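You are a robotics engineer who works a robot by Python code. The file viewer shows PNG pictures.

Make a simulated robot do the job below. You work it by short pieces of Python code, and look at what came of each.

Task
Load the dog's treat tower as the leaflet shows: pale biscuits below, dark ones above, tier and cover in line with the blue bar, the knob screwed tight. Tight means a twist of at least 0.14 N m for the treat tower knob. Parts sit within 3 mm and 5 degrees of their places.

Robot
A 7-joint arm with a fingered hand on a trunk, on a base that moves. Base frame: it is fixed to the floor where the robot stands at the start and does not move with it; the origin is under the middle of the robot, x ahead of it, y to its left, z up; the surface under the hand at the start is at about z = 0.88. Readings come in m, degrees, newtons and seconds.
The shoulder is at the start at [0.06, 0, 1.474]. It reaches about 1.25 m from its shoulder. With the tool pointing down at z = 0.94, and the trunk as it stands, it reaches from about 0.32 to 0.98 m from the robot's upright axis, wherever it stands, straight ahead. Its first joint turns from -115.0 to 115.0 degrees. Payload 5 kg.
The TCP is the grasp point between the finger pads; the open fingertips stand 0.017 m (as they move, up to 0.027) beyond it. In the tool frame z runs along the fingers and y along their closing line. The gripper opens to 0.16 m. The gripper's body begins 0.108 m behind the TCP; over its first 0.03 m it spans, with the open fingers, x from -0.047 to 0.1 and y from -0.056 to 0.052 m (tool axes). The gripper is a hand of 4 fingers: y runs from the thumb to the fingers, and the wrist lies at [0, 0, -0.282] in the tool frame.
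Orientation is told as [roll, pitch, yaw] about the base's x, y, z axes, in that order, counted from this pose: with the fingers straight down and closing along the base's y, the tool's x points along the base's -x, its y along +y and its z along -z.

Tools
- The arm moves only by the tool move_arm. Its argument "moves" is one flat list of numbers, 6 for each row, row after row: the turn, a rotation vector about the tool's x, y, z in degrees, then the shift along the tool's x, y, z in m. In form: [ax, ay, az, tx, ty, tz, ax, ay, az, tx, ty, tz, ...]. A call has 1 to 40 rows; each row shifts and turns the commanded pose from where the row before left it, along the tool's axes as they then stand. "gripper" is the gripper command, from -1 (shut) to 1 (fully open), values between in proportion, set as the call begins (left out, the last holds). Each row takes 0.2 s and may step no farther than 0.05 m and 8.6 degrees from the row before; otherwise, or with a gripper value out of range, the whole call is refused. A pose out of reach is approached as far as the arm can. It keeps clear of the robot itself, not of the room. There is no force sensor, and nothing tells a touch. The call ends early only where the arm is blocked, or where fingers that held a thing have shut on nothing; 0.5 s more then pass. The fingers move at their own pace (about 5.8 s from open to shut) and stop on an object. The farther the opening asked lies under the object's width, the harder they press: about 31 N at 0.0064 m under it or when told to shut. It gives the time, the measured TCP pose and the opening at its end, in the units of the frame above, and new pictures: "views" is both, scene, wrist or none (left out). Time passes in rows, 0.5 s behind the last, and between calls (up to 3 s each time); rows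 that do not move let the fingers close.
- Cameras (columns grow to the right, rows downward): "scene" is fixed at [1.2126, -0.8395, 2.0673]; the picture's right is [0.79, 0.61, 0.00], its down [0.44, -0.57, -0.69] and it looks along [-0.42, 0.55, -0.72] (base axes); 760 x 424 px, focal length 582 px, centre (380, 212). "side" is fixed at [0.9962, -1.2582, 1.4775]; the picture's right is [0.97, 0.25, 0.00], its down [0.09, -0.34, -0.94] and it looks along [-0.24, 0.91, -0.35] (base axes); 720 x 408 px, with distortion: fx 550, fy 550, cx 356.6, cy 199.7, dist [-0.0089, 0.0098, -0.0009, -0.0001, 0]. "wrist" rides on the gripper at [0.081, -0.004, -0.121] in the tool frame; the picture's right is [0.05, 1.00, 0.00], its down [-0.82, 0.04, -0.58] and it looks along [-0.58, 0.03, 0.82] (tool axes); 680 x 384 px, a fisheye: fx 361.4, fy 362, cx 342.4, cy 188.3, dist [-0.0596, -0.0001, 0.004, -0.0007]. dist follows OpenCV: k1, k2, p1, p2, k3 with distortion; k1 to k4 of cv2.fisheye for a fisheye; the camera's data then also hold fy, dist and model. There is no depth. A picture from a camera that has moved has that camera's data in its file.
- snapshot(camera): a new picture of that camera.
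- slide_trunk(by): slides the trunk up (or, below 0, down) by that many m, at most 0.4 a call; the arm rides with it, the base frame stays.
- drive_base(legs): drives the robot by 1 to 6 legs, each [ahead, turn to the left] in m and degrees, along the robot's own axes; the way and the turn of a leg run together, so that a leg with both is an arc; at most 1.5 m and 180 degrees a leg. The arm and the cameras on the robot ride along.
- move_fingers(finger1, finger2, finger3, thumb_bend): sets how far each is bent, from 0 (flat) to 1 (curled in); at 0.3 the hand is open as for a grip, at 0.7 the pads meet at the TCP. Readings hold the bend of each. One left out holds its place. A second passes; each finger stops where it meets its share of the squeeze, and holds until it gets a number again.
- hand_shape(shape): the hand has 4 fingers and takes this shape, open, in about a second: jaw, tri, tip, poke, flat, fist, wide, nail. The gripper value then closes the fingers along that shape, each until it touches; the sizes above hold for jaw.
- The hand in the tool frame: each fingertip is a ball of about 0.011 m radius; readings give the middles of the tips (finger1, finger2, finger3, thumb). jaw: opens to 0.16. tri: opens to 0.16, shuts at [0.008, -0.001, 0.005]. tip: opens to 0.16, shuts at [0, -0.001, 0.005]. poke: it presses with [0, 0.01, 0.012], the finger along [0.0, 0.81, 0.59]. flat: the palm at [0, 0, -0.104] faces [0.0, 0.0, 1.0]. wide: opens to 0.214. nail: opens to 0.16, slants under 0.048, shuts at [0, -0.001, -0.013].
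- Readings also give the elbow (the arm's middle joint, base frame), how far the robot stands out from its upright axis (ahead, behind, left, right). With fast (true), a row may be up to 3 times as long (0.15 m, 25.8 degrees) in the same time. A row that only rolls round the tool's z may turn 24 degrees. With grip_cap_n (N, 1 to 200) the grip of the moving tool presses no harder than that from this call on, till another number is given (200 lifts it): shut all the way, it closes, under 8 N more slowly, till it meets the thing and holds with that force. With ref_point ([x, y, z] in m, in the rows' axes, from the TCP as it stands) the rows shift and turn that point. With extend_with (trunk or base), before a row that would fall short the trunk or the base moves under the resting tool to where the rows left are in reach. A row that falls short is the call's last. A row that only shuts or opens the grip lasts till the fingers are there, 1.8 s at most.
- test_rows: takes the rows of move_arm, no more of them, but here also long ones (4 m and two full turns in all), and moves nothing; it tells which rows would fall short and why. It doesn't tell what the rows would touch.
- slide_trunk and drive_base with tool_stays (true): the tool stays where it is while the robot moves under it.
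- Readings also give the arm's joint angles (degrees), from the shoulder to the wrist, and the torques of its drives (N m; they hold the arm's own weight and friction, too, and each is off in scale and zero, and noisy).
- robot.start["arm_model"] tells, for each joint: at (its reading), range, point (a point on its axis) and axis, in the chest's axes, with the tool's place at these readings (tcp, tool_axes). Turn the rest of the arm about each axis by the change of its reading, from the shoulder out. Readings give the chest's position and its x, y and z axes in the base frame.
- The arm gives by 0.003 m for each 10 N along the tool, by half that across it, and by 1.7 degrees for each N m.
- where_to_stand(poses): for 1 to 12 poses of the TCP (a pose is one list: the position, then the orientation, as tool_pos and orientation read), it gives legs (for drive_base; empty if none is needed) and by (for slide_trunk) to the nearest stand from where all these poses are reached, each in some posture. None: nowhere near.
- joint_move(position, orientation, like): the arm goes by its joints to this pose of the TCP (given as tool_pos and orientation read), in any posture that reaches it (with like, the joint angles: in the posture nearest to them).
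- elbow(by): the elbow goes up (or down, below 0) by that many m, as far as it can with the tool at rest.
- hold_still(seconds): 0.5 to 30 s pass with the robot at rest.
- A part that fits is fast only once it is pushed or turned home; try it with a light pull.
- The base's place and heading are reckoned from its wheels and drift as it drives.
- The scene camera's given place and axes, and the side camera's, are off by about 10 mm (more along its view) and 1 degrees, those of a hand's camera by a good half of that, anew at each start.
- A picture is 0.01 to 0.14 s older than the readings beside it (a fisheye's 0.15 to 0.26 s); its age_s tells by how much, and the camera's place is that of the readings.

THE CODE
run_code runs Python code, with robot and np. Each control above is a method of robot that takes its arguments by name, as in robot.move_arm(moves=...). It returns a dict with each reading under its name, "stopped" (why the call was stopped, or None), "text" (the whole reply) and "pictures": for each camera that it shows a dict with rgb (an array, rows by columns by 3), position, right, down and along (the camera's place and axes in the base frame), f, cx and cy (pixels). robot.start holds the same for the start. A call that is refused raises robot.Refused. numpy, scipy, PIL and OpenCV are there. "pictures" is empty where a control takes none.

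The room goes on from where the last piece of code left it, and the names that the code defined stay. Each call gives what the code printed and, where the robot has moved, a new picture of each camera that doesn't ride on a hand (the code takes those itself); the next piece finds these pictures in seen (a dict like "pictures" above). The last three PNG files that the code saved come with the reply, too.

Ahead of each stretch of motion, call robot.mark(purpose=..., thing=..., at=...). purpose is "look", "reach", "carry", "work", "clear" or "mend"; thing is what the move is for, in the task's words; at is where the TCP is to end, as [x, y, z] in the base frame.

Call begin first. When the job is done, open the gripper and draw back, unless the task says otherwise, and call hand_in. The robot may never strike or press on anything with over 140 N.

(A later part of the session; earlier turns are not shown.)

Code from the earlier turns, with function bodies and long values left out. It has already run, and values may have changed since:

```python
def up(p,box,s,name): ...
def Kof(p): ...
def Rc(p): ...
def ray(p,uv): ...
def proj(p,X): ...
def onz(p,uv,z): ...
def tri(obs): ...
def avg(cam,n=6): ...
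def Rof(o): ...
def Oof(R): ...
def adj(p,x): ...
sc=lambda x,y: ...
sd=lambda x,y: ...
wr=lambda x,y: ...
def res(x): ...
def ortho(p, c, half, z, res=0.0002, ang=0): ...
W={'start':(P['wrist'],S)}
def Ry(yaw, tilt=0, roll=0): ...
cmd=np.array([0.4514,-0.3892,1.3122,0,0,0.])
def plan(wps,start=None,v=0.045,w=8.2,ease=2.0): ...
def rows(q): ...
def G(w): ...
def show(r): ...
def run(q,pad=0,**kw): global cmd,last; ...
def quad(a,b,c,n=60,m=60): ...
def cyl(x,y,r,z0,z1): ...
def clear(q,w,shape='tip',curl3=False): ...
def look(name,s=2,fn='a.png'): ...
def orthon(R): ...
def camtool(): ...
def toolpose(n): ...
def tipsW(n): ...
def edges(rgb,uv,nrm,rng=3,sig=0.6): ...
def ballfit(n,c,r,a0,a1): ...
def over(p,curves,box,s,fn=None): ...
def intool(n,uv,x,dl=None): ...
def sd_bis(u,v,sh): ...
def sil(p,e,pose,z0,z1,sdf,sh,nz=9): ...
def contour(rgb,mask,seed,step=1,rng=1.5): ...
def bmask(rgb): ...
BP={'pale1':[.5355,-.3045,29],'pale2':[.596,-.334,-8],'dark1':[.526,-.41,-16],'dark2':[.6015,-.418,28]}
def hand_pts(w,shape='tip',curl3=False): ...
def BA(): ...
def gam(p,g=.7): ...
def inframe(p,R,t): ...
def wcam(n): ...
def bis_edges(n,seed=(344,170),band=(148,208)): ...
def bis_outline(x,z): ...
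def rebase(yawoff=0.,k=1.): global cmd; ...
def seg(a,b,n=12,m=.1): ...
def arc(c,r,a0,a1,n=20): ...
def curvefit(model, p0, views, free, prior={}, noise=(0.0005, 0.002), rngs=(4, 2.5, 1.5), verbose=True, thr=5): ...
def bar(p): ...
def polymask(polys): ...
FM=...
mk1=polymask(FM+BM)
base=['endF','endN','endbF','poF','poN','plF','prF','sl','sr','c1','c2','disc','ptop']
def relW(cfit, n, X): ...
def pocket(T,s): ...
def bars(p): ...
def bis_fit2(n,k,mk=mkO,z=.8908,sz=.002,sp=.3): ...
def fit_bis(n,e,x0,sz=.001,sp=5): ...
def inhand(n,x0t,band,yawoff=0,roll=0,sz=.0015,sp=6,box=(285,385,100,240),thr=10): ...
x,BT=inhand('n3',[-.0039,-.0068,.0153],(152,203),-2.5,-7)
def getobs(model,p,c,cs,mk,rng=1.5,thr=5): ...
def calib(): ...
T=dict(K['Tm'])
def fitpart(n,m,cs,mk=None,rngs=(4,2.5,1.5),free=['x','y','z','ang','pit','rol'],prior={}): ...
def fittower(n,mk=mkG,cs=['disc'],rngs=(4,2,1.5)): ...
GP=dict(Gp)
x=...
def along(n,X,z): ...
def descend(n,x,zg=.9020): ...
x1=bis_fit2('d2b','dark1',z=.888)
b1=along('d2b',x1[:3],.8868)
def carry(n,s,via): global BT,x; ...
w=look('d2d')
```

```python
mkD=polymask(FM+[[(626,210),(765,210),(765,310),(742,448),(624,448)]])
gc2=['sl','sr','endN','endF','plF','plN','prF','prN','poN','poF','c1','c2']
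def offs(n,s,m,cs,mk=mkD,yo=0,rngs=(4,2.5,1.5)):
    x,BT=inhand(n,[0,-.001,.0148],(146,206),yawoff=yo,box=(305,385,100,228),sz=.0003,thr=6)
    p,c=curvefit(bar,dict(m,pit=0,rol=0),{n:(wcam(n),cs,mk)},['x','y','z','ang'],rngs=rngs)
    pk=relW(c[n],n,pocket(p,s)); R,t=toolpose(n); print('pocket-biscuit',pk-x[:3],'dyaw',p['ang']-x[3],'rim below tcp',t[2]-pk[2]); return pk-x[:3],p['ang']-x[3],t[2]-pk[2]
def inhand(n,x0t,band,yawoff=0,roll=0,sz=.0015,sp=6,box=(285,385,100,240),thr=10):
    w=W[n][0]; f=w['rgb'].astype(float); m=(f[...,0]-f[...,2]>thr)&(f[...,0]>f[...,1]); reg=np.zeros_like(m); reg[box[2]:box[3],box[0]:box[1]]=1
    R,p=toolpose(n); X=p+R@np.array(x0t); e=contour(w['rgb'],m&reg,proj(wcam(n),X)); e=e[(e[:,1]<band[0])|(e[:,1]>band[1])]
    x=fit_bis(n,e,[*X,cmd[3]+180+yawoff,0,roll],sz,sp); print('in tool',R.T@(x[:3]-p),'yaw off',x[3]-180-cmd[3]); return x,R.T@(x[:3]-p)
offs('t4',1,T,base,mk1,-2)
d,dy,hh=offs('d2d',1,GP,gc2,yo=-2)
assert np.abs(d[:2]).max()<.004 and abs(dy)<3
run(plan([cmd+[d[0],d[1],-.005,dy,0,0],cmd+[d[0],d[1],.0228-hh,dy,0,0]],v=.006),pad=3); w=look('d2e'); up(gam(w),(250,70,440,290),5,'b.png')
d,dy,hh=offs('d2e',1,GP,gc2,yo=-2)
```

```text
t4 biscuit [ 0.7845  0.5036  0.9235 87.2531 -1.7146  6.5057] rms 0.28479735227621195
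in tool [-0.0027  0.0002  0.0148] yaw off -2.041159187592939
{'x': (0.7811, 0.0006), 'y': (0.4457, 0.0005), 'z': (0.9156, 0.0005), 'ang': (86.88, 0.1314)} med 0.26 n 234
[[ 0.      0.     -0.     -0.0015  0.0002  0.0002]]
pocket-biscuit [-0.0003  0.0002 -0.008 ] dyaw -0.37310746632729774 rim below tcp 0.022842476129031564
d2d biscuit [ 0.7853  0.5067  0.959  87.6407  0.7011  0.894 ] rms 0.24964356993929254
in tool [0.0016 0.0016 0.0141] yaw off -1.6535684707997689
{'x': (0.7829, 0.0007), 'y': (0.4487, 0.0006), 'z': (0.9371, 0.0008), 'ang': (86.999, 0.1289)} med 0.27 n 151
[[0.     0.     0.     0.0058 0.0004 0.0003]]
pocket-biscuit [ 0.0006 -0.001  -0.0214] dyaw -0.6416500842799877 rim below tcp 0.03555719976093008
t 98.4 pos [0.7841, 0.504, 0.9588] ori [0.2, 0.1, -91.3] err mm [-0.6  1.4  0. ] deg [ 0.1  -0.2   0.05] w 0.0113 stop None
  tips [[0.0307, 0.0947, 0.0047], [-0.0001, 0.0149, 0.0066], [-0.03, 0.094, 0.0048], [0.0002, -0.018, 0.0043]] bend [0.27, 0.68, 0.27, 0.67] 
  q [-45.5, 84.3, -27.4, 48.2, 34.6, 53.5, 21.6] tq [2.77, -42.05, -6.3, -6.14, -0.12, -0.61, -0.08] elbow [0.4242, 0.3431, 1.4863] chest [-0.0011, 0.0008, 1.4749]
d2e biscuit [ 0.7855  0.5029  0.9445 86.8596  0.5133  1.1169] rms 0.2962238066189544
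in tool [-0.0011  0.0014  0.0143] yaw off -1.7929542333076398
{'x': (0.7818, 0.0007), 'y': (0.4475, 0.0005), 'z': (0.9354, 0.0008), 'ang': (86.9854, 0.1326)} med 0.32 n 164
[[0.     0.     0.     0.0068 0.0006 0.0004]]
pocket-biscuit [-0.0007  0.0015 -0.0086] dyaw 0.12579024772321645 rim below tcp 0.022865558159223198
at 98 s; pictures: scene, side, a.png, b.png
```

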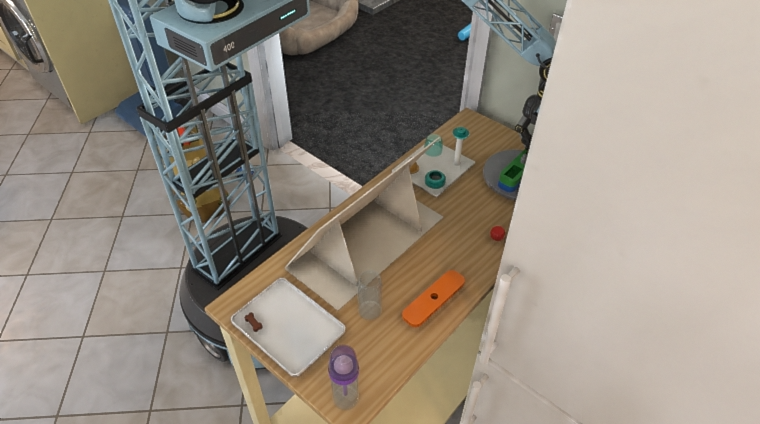

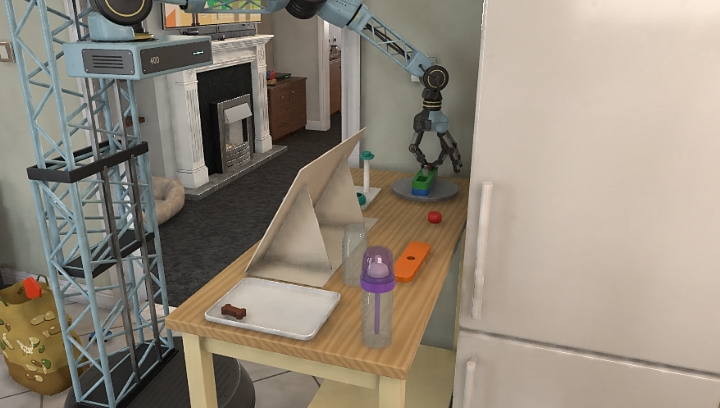

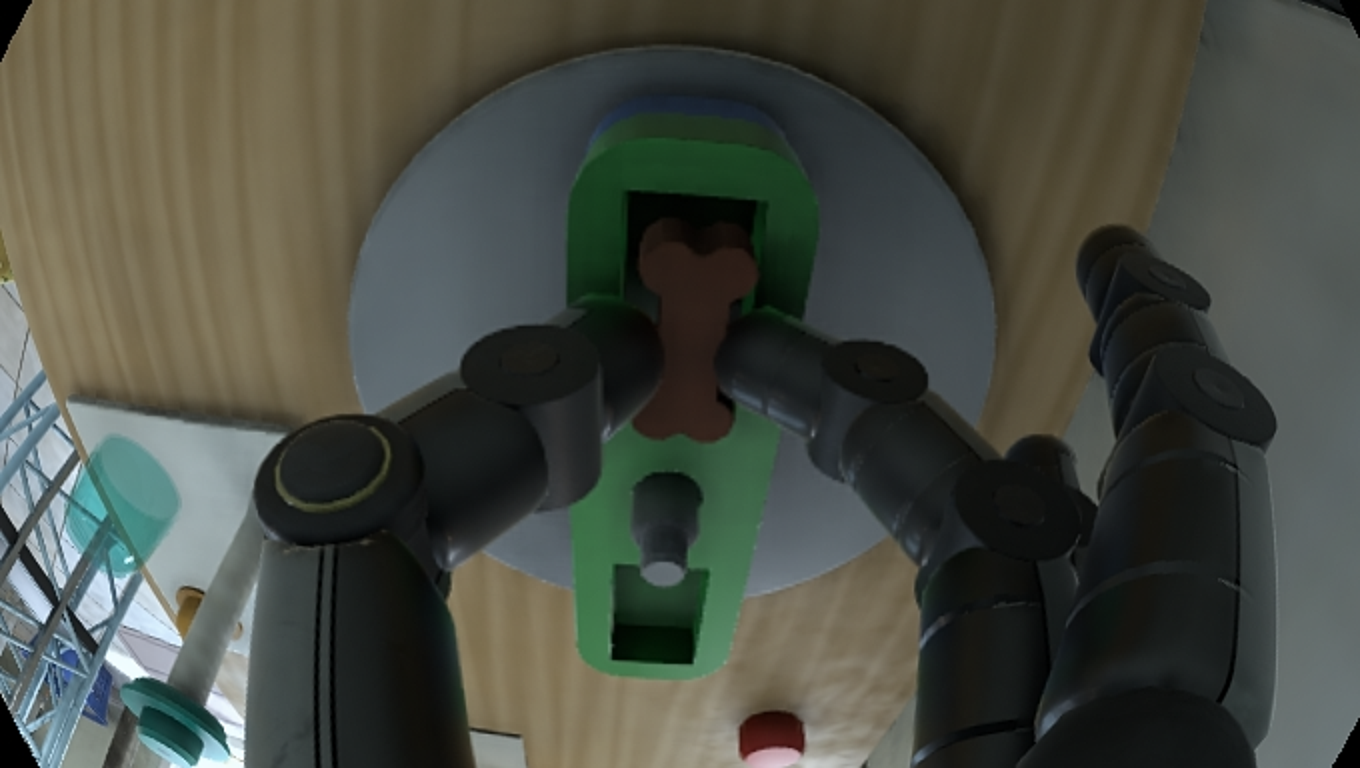

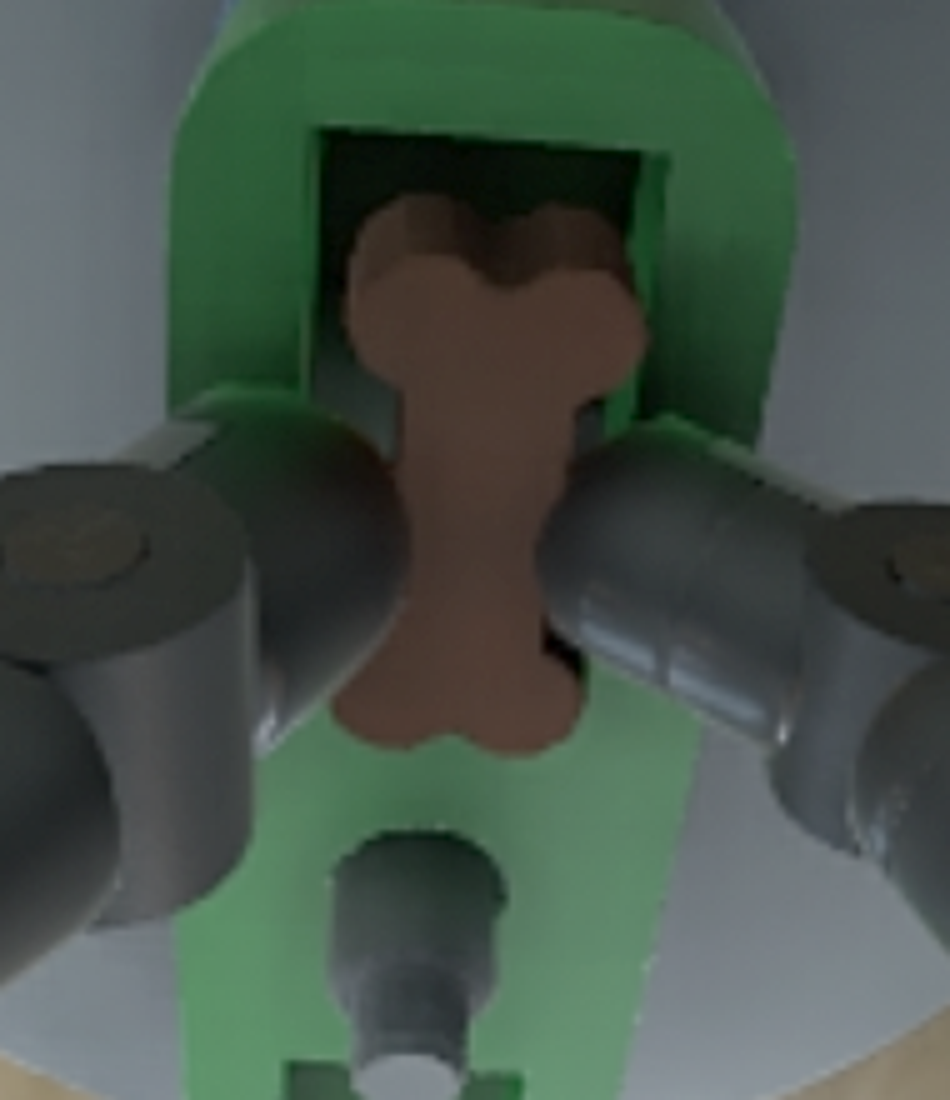

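```python
run(np.array([cmd,cmd+[-.0006,.002,0,0,0,0]]))
robot.mark(purpose='clear',thing='dark biscuit',at=[float(v) for v in cmd[:3]])
run(np.array([cmd,cmd]),pad=1,gripper=G(.024)); w=look('d2f'); up(gam(w),(250,70,440,290),5,'b.png')
```

```text
t 99.0 pos [0.7848, 0.5047, 0.9582] ori [0.2, 0.1, -91.3] err mm [ 0.7  0.1 -0.6] deg [ 0.1  -0.2   0.05] w 0.0113 stop None
  tips [[0.0307, 0.0947, 0.0047], [-0.0001, 0.0149, 0.0066], [-0.03, 0.094, 0.0048], [0.0002, -0.018, 0.0043]] bend [0.27, 0.68, 0.27, 0.67] 
  q [-45.6, 84.4, -27.4, 48.0, 34.6, 53.5, 21.8] tq [2.1, -41.04, -6.35, -5.64, -0.29, -0.37, -0.16] elbow [0.4231, 0.3439, 1.4857] chest [-0.001, 0.0008, 1.4749]
t 100.7 pos [0.785, 0.505, 0.9581] ori [0.2, 0.1, -91.3] err mm [ 0.9  0.4 -0.7] deg [ 0.1  -0.2   0.05] w 0.0243 stop None
  tips [[0.0305, 0.1237, -0.0141], [-0.0004, 0.0213, 0.0068], [-0.0301, 0.1232, -0.013], [0.0003, -0.0246, 0.0033]] bend [0.02, 0.64, 0.03, 0.64] 
  q [-45.6, 84.4, -27.4, 47.9, 34.6, 53.6, 21.9] tq [3.57, -41.7, -6.17, -6.28, -0.18, -0.3, -0.01] elbow [0.4231, 0.3439, 1.4857] chest [-0.001, 0.0008, 1.4749]
at 101 s; pictures: scene, side, a.png, b.png
```

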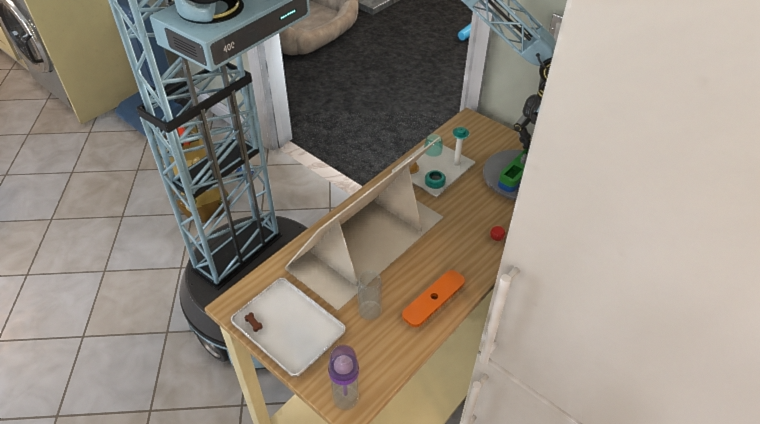

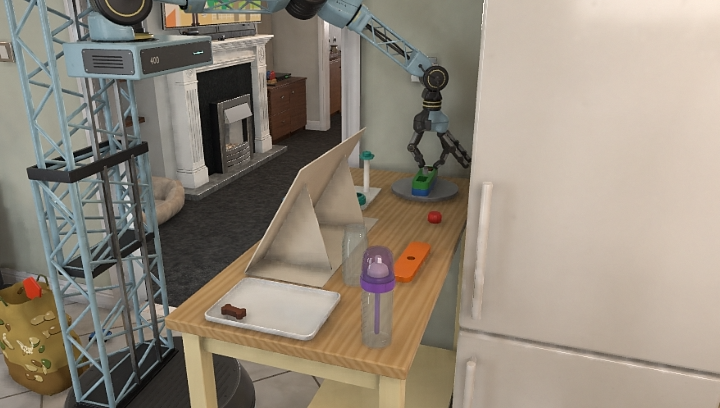

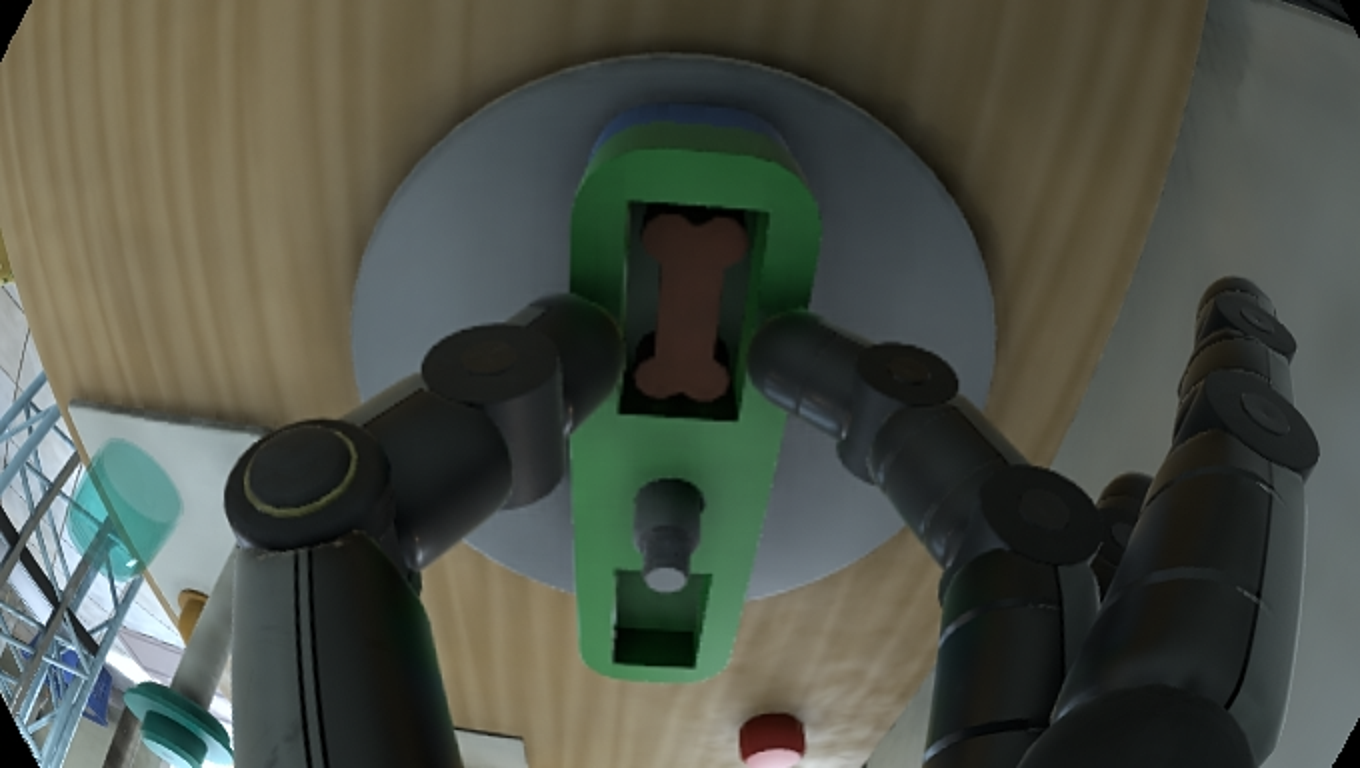

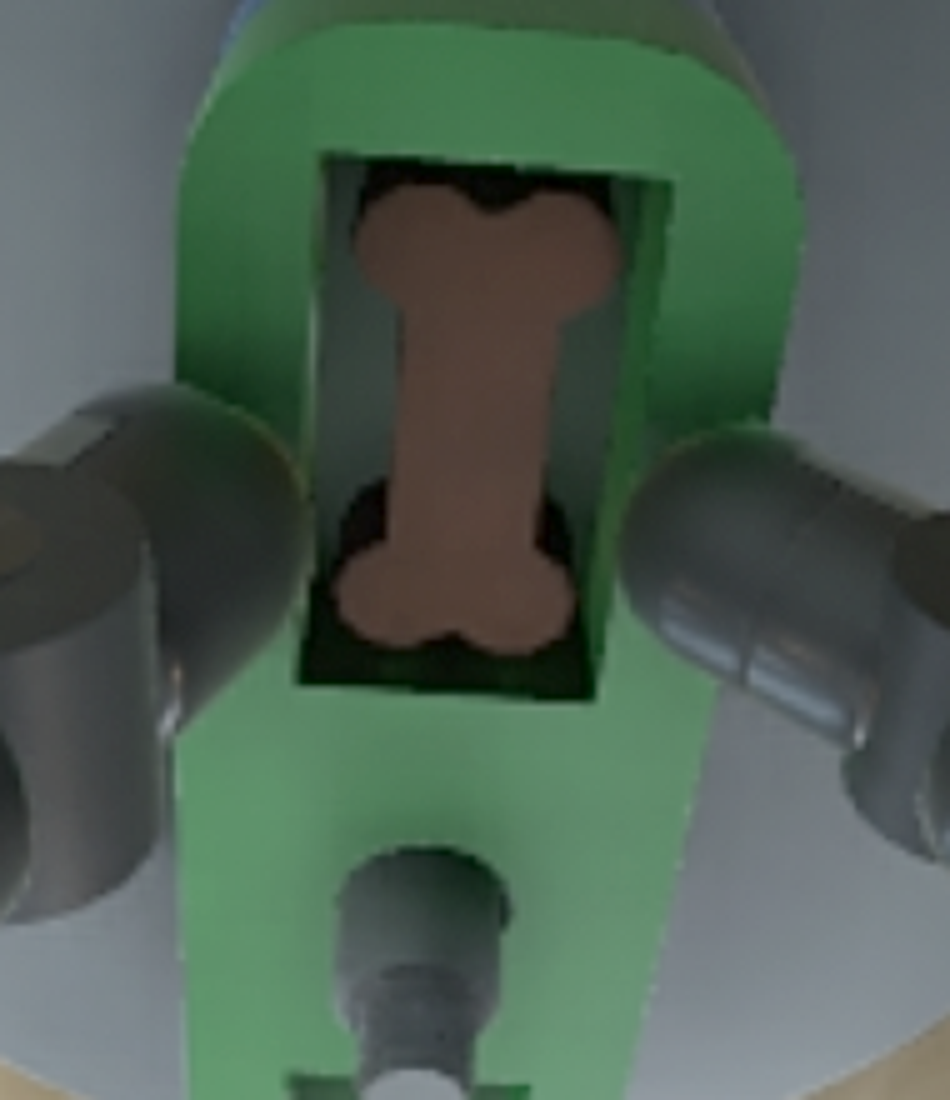

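```python
BP['dark1']=[.5232,-.4068,-12.5]
fy=Ry(-192.5)[:,1]; pg=np.array([.5232,-.4068,.935])-fy*.004
robot.mark(purpose='reach',thing='dark biscuit',at=[0.525,-0.397,0.902])
q=plan([(0.784,0.50,1.005,-92),(0.778,0.42,1.05,-97),(0.768,0.2,1.085,-114),(0.742,-0.19,1.12,-156),(0.635,-0.365,1.085,-182),(pg[0]+.012,pg[1],.985,-192),(*pg,-192.5)])
cl=clear(q,.025); print(len(q),cl); tr=robot.test_rows(moves=rows(q))['text']; print(tr)
if min(v[0] for v in cl.values())>.02 and 'every row' in tr:
    run(q,pad=3); w=look('d1')
    x=bis_fit2('d1','dark1',z=.887)
```

```text
30 {'leaflet': (0.04, 23, (0.0, -0.06, -0.047)), 'bottle': (0.05, 21, (0.03, 0.124, -0.014)), 'fridge': (0.058, 9, (0.03, 0.124, -0.014)), 'wall': (0.037, 0, (0.086, -0.004, -0.128))}
every row is in reach
fingertips at the last pose, as now bent (base frame): [[0.526, -0.531, 0.95], [0.519, -0.424, 0.929], [0.468, -0.517, 0.949], [0.529, -0.379, 0.932]]
t 107.2 pos [0.5236, -0.4035, 0.9352] ori [0.0, -0.1, 167.5] err mm [-0.5 -0.6  0.2] deg [0.02 0.1  0.  ] w 0.0241 stop None
  tips [[0.0298, 0.125, -0.0151], [-0.0004, 0.0213, 0.0068], [-0.0297, 0.1251, -0.0144], [0.0003, -0.0246, 0.0033]] bend [0.02, 0.64, 0.01, 0.64] 
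  q [15.6, 70.3, -31.6, 103.3, 73.3, 30.9, 4.4] tq [2.11, -32.92, -8.67, 1.12, -0.14, -0.42, -0.01] elbow [0.5169, -0.1512, 1.6061] chest [0.0015, 0.0001, 1.4734]
d1 biscuit [  0.5229  -0.406    0.8886 -12.6686  -0.015   -0.0937] rms 0.2670875455658132
at 107 s; pictures: scene, side, a.png
```

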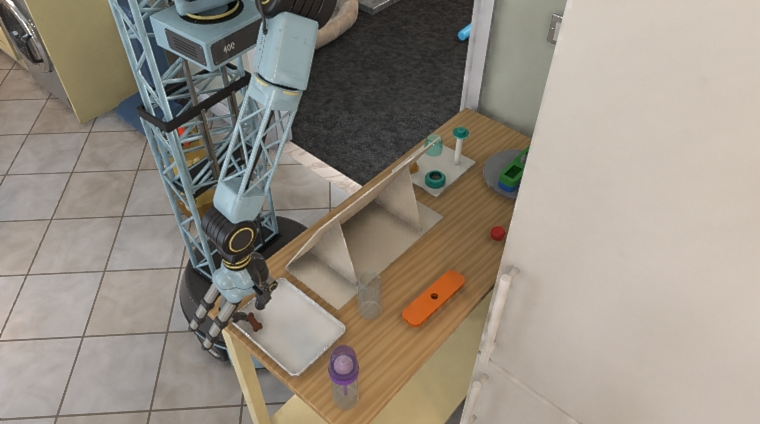

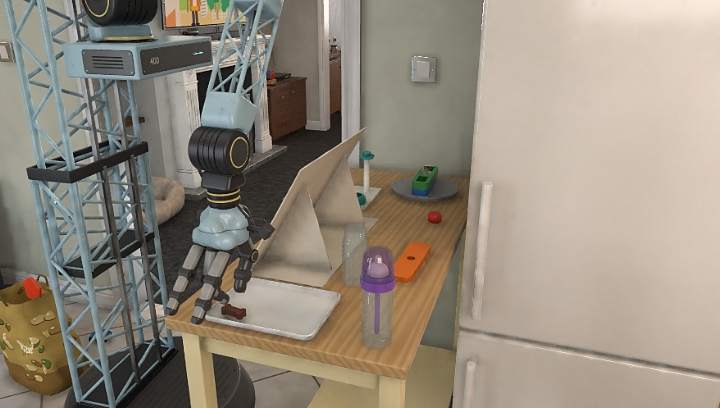

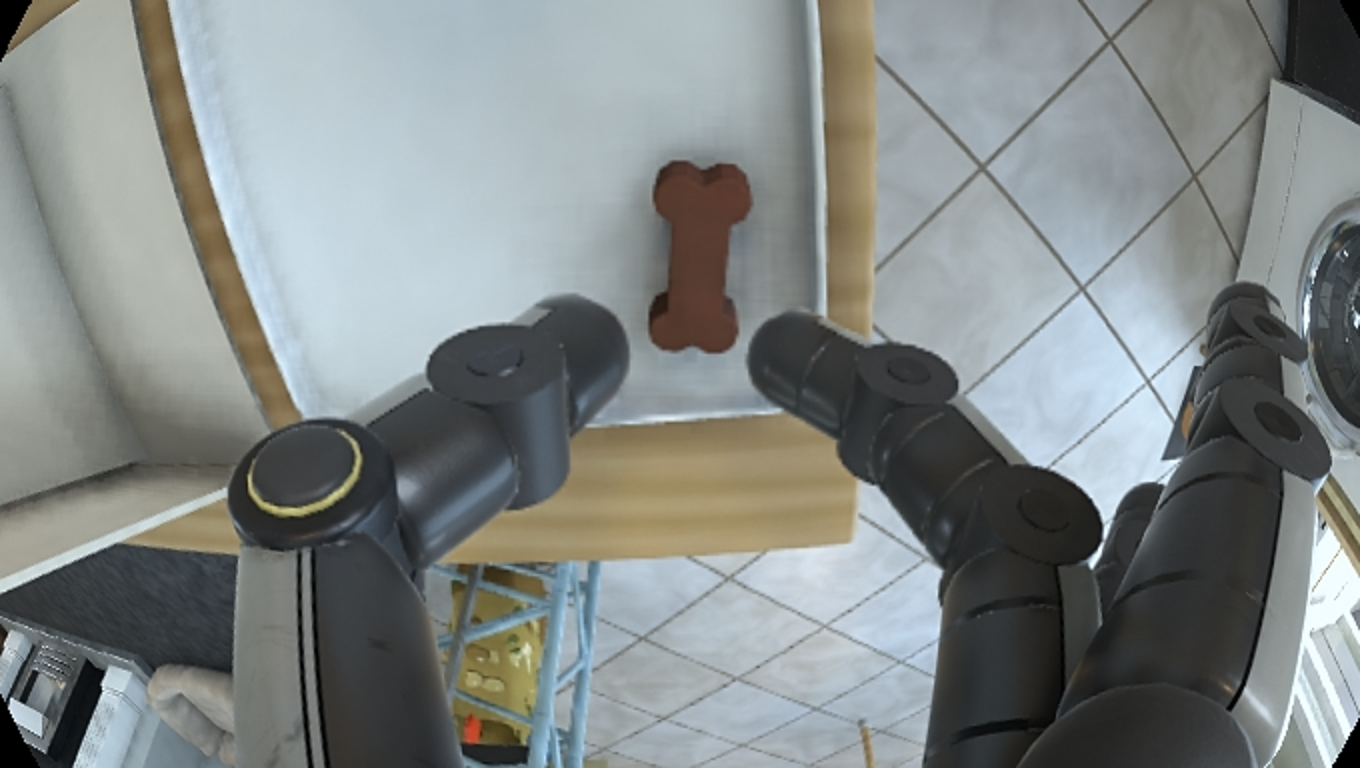

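```python
rebase(0,.8)
b=along('d1',x[:3],.8875); yaw=x[3]-180; fy=Ry(yaw)[:,1]; pg=np.array([b[0],b[1],.9012])
run(plan([(*(pg-fy*.003+[0,0,.016]),yaw),(*(pg-fy*.004+[0,0,.004]),yaw),(*(pg-fy*.007),yaw)],v=.008))
run(np.array([cmd,cmd]),pad=1,gripper=-1,grip_cap_n=8); w=look('d1c')
```

```text
t 109.0 pos [0.5227, -0.3975, 0.9034] ori [0.0, -0.1, 167.5] err mm [-1.2  1.6  2.2] deg [0.02 0.1  0.17] w 0.0241 stop None
  tips [[0.0298, 0.125, -0.0151], [0.0001, 0.0225, 0.0059], [-0.0297, 0.1251, -0.0144], [0.0003, -0.0246, 0.0033]] bend [0.02, 0.64, 0.01, 0.64] 
  q [16.8, 73.1, -29.3, 101.2, 75.0, 29.0, 3.4] tq [3.14, -33.0, -8.32, 1.51, -0.06, -0.61, -0.11] elbow [0.5232, -0.1585, 1.583] chest [0.0014, 0.0003, 1.4734]
t 110.7 pos [0.5226, -0.3976, 0.9034] ori [0.0, -0.1, 167.5] err mm [-1.3  1.5  2.2] deg [0.02 0.1  0.17] w 0.0108 stop None
  tips [[0.0296, 0.1082, -0.003], [0.0001, 0.0138, 0.0057], [-0.0302, 0.1091, -0.0017], [-0.0007, -0.019, 0.0035]] bend [0.15, 0.68, 0.15, 0.67] 
  q [16.9, 73.1, -29.3, 101.2, 75.0, 29.0, 3.4] tq [2.76, -33.17, -8.63, 1.04, -0.1, -0.48, -0.09] elbow [0.5229, -0.1601, 1.583] chest [0.0014, 0.0002, 1.4734]
at 111 s; pictures: scene, side, a.png
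```

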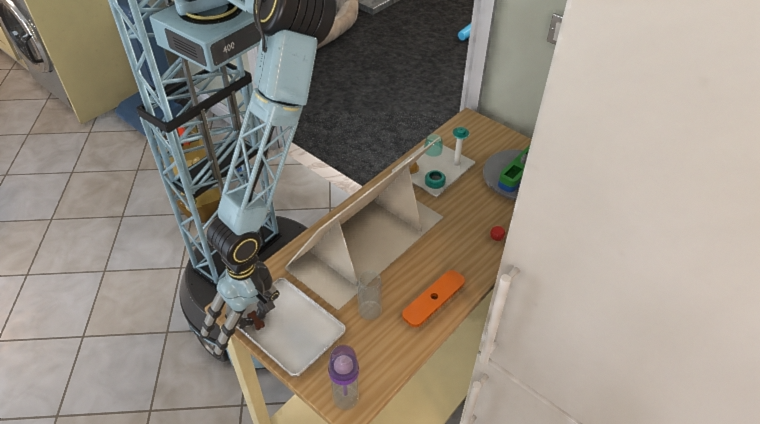

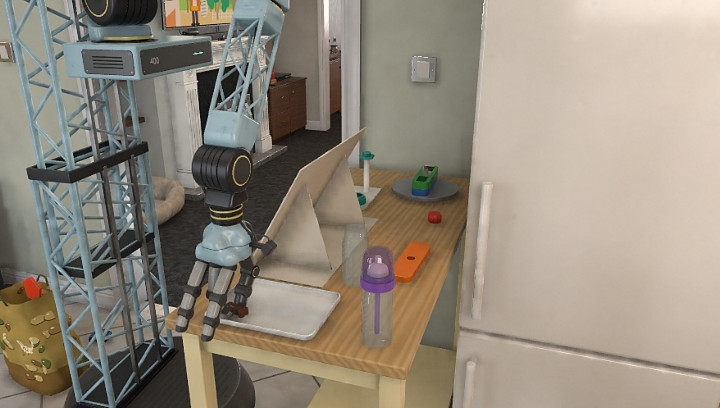

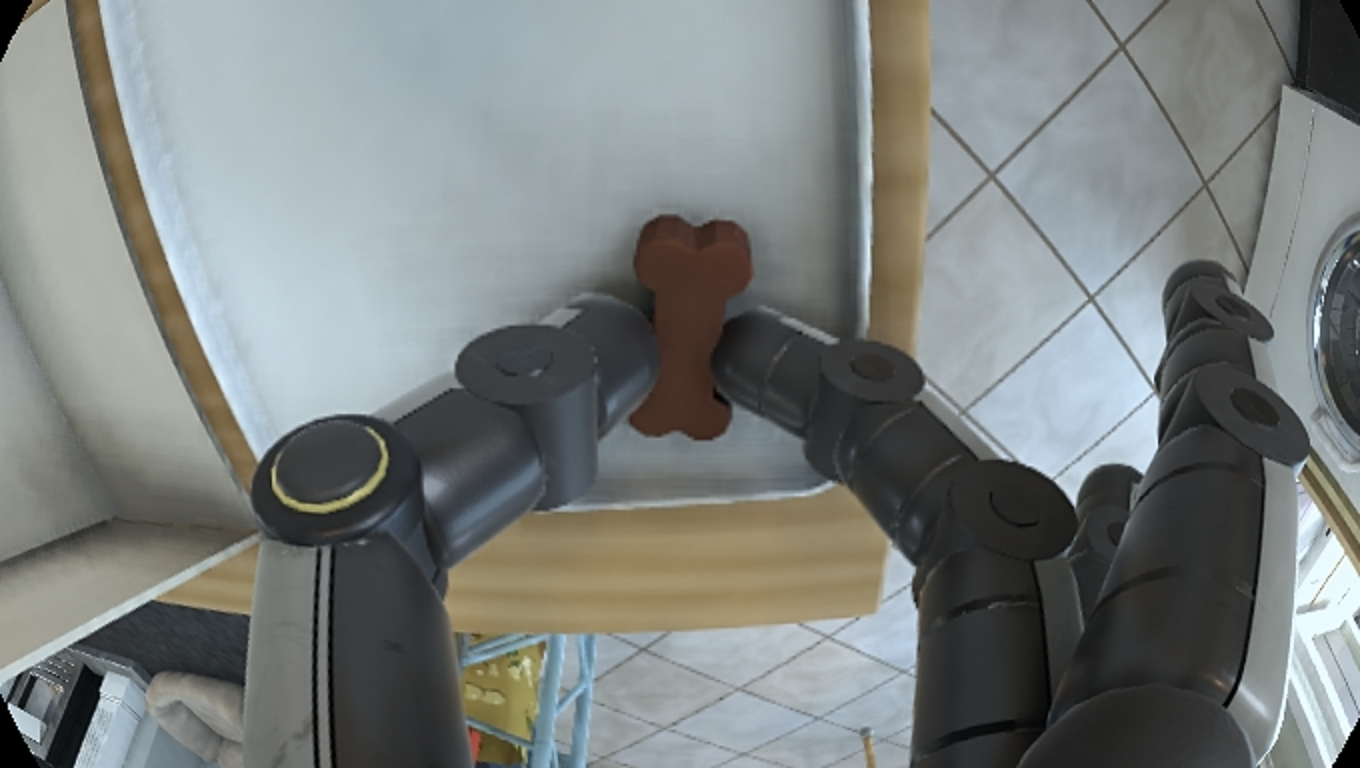

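```python
carry('d1c',-1,[(0.535,-0.397,0.975,-190),(0.645,-0.35,1.08,-172)])
w=look('d1d'); up(gam(w),(250,20,440,290),5,'b.png')
gc3=['sl','sr','endN','plN','prN','piN','c1','c2']
mkD=polymask(FM+[[(626,206),(760,206),(760,310),(742,446),(622,446)]])
d,dy,hh=offs('d1d',-1,GP,gc3,mkD,yo=-2,rngs=(6,3,1.5))
```

```text
d1c biscuit [  0.525   -0.3987   0.8889 -14.1978   0.2353  -1.4762] rms 0.24808751548903535
in tool [0.0027 0.0006 0.0145] yaw off -1.5292430291576125
[0.778  0.3859 0.972 ] -91.49432994818532
29 {'leaflet': (0.032, 9, (0.0, -0.058, -0.047)), 'glass': (0.077, 11, (0.0, -0.019, 0.004)), 'bottle': (0.034, 10, (0.03, 0.124, -0.014)), 'fridge': (0.056, 18, (0.03, 0.124, -0.014))}
every row is in reach
fingertips at the last pose, as now bent (base frame): [[0.887, 0.413, 0.975], [0.792, 0.386, 0.967], [0.886, 0.353, 0.975], [0.759, 0.387, 0.969]]
t 117.2 pos [0.779, 0.3871, 0.9702] ori [0.1, 0.2, -91.5] err mm [ 1.   1.2 -1.8] deg [ 0.2  -0.11 -0.01] w 0.0108 stop None
  tips [[0.0297, 0.1001, 0.0031], [0.0001, 0.0138, 0.0057], [-0.0286, 0.0995, 0.0031], [0.0002, -0.0177, 0.0038]] bend [0.22, 0.68, 0.22, 0.67] 
  q [-42.6, 75.6, -26.3, 68.4, 38.3, 44.2, 7.8] tq [3.21, -39.22, -7.3, -4.93, -0.13, -0.53, -0.09] elbow [0.4354, 0.3208, 1.5631] chest [0.0007, 0.0, 1.4733]
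d1d biscuit [ 0.7779  0.389   0.9618 87.8608  6.0966  0.9064] rms 0.6236693689658709
in tool [ 0.0018 -0.0012  0.0084] yaw off -0.6448925169126198
{'x': (0.7821, 0.0006), 'y': (0.4468, 0.0006), 'z': (0.9378, 0.0006), 'ang': (86.9564, 0.1824)} med 0.18 n 74
[[ 0.      0.     -0.     -0.0002 -0.     -0.    ]]
pocket-biscuit [ 0.0011 -0.     -0.024 ] dyaw -0.9043427180199188 rim below tcp 0.03241713105314581
at 117 s; pictures: scene, side, a.png, b.png
```

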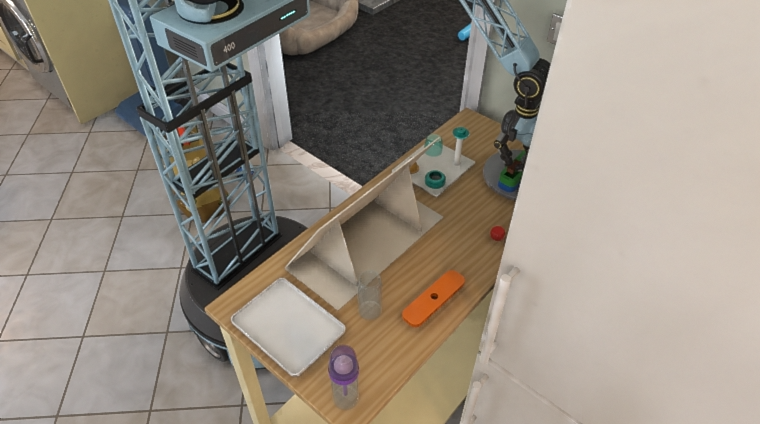

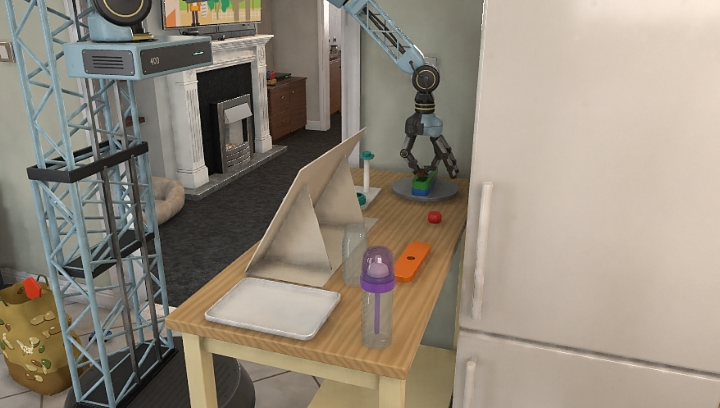

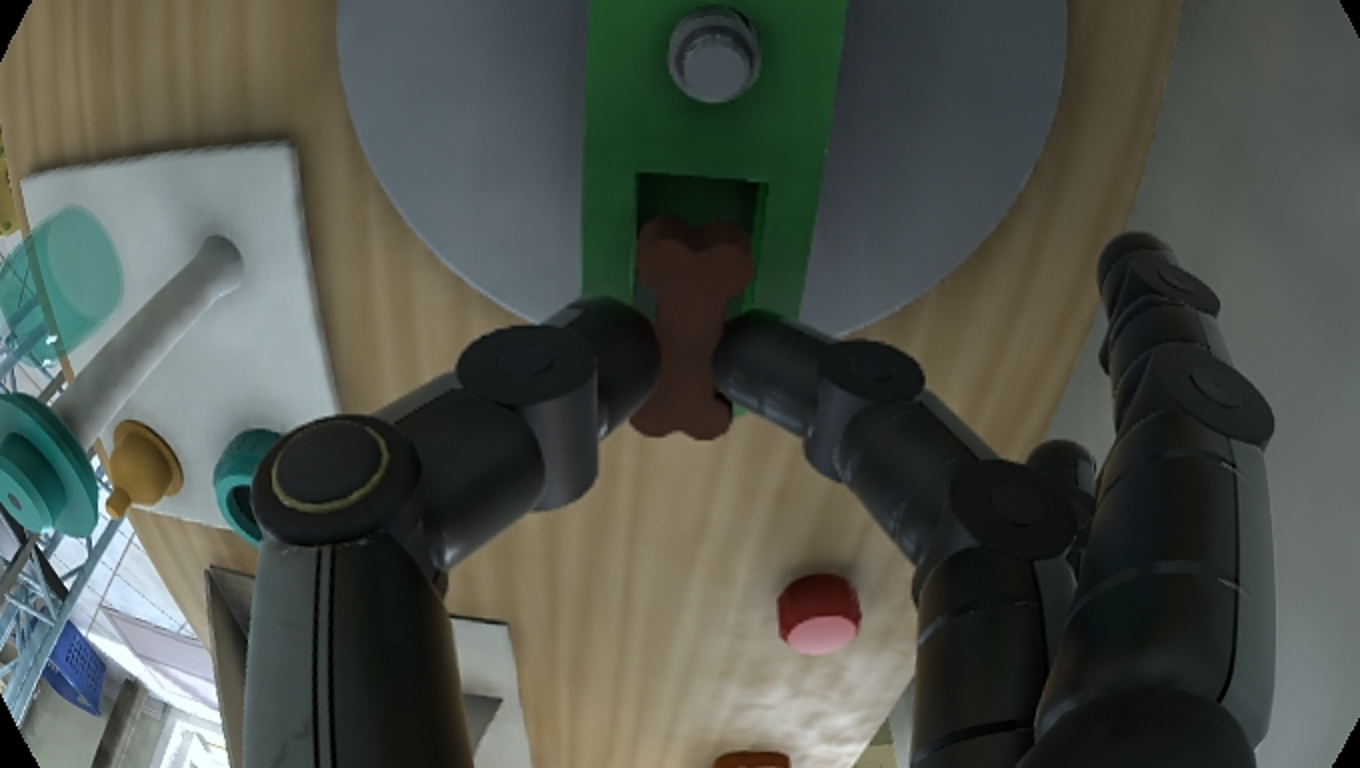

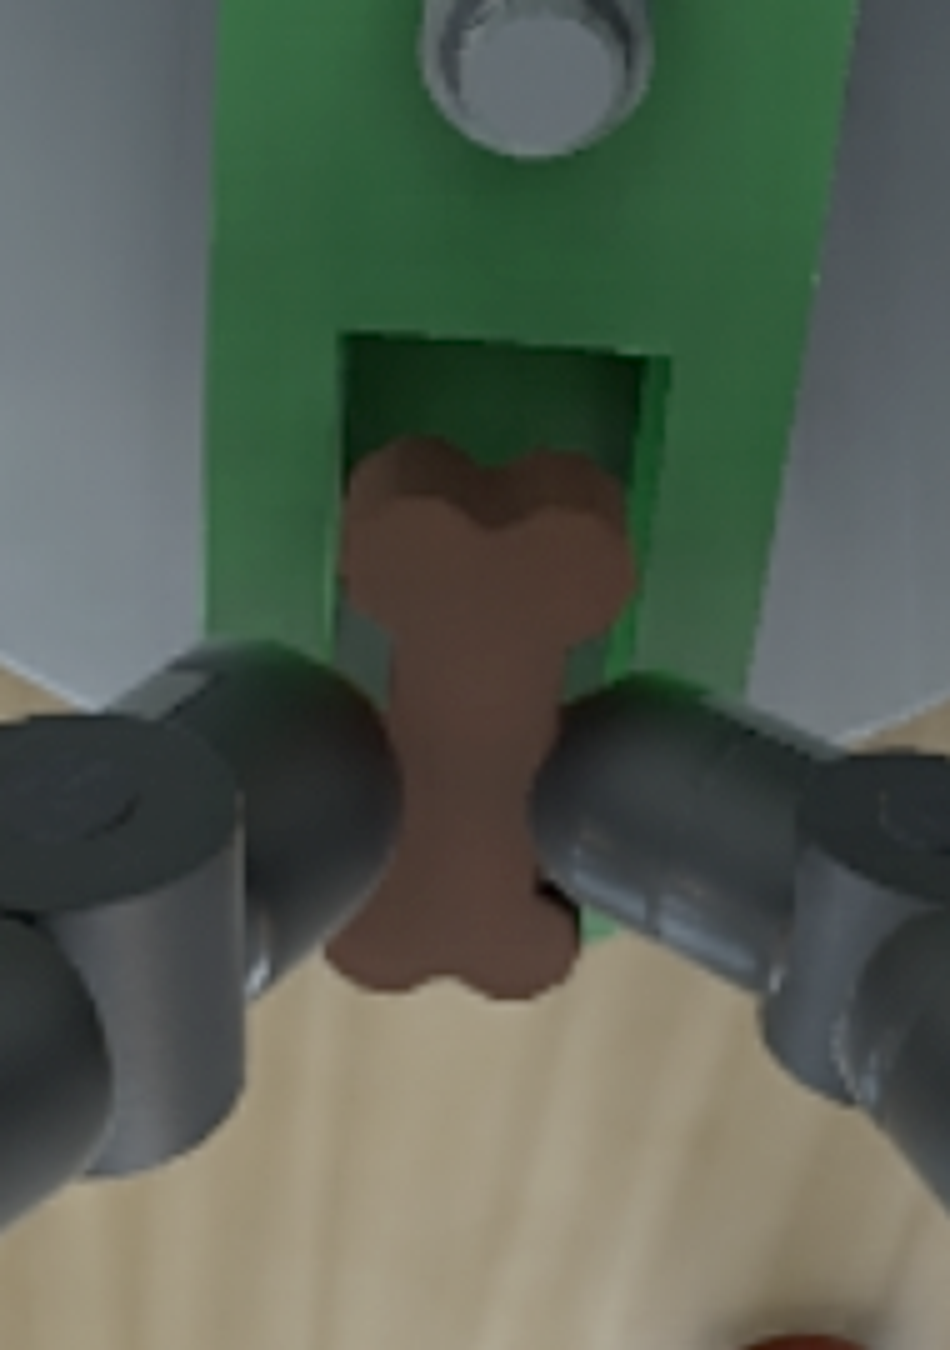

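```python
c0=wcam('d1c'); XC=Rc(c0).T@(x[:3]-c0['position'])
def offs2(n):
    c=wcam(n); xb=c['position']+Rc(c)@XC
    p,cf=curvefit(bar,dict(GP,pit=0,rol=0),{n:(c,gc3,mkD)},['x','y','z','ang'],rngs=(5,3,1.5))
    pk=relW(cf[n],n,pocket(p,-1)); print(pk-xb); return pk-xb
d=offs2('d1d'); assert np.abs(d[:2]).max()<.005
run(plan([cmd+[d[0],d[1]+.0005,-.005,0,0,0],cmd+[d[0],d[1]+.0005,d[2]+.0085,0,0,0]],v=.006),pad=3); w=look('d1e'); up(gam(w),(250,20,440,290),5,'b.png')
d=offs2('d1e')
if np.abs(d[:2]+[0,.0004]).max()<.001:
    robot.mark(purpose='clear',thing='dark biscuit',at=[float(v) for v in cmd[:3]])
    run(np.array([cmd,cmd]),pad=1,gripper=G(.024)); w=look('d1f'); up(gam(w),(250,20,440,290),5,'c.png')
```

```text
{'x': (0.7821, 0.0006), 'y': (0.4468, 0.0006), 'z': (0.9378, 0.0006), 'ang': (86.9548, 0.1825)} med 0.19 n 74
[[-0.      0.     -0.     -0.0002 -0.     -0.    ]]
[ 0.0014  0.001  -0.0204]
t 118.9 pos [0.7788, 0.3897, 0.96] ori [0.1, 0.2, -91.5] err mm [-0.6  2.3 -0.1] deg [ 0.2  -0.11 -0.01] w 0.0108 stop None
  tips [[0.0297, 0.1001, 0.0031], [0.0001, 0.0138, 0.0057], [-0.0286, 0.0995, 0.0031], [0.0002, -0.0177, 0.0038]] bend [0.22, 0.68, 0.22, 0.67] 
  q [-42.4, 76.8, -26.0, 67.2, 38.3, 44.0, 8.2] tq [3.26, -39.55, -7.02, -4.44, -0.19, -0.37, -0.12] elbow [0.437, 0.3179, 1.551] chest [0.0009, 0.0001, 1.4733]
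{'x': (0.7823, 0.0006), 'y': (0.4478, 0.0006), 'z': (0.9368, 0.0006), 'ang': (86.8814, 0.1739)} med 0.2 n 75
[[0.     0.     0.     0.0003 0.     0.    ]]
[ 0.0003 -0.0005 -0.0103]
t 120.6 pos [0.7787, 0.3896, 0.9601] ori [0.1, 0.2, -91.5] err mm [-0.7  2.2 -0. ] deg [ 0.2  -0.11 -0.01] w 0.0246 stop None
  tips [[0.0302, 0.1216, -0.0106], [-0.0005, 0.0224, 0.0063], [-0.0306, 0.1236, -0.0132], [0.0009, -0.0244, 0.0037]] bend [0.04, 0.64, 0.03, 0.64] 
  q [-42.4, 76.8, -26.0, 67.2, 38.3, 44.0, 8.2] tq [2.76, -39.26, -6.89, -5.17, -0.12, -0.46, -0.13] elbow [0.437, 0.3179, 1.551] chest [0.0008, 0.0, 1.4733]
at 121 s; pictures: scene, side, b.png, a.png, c.png
```

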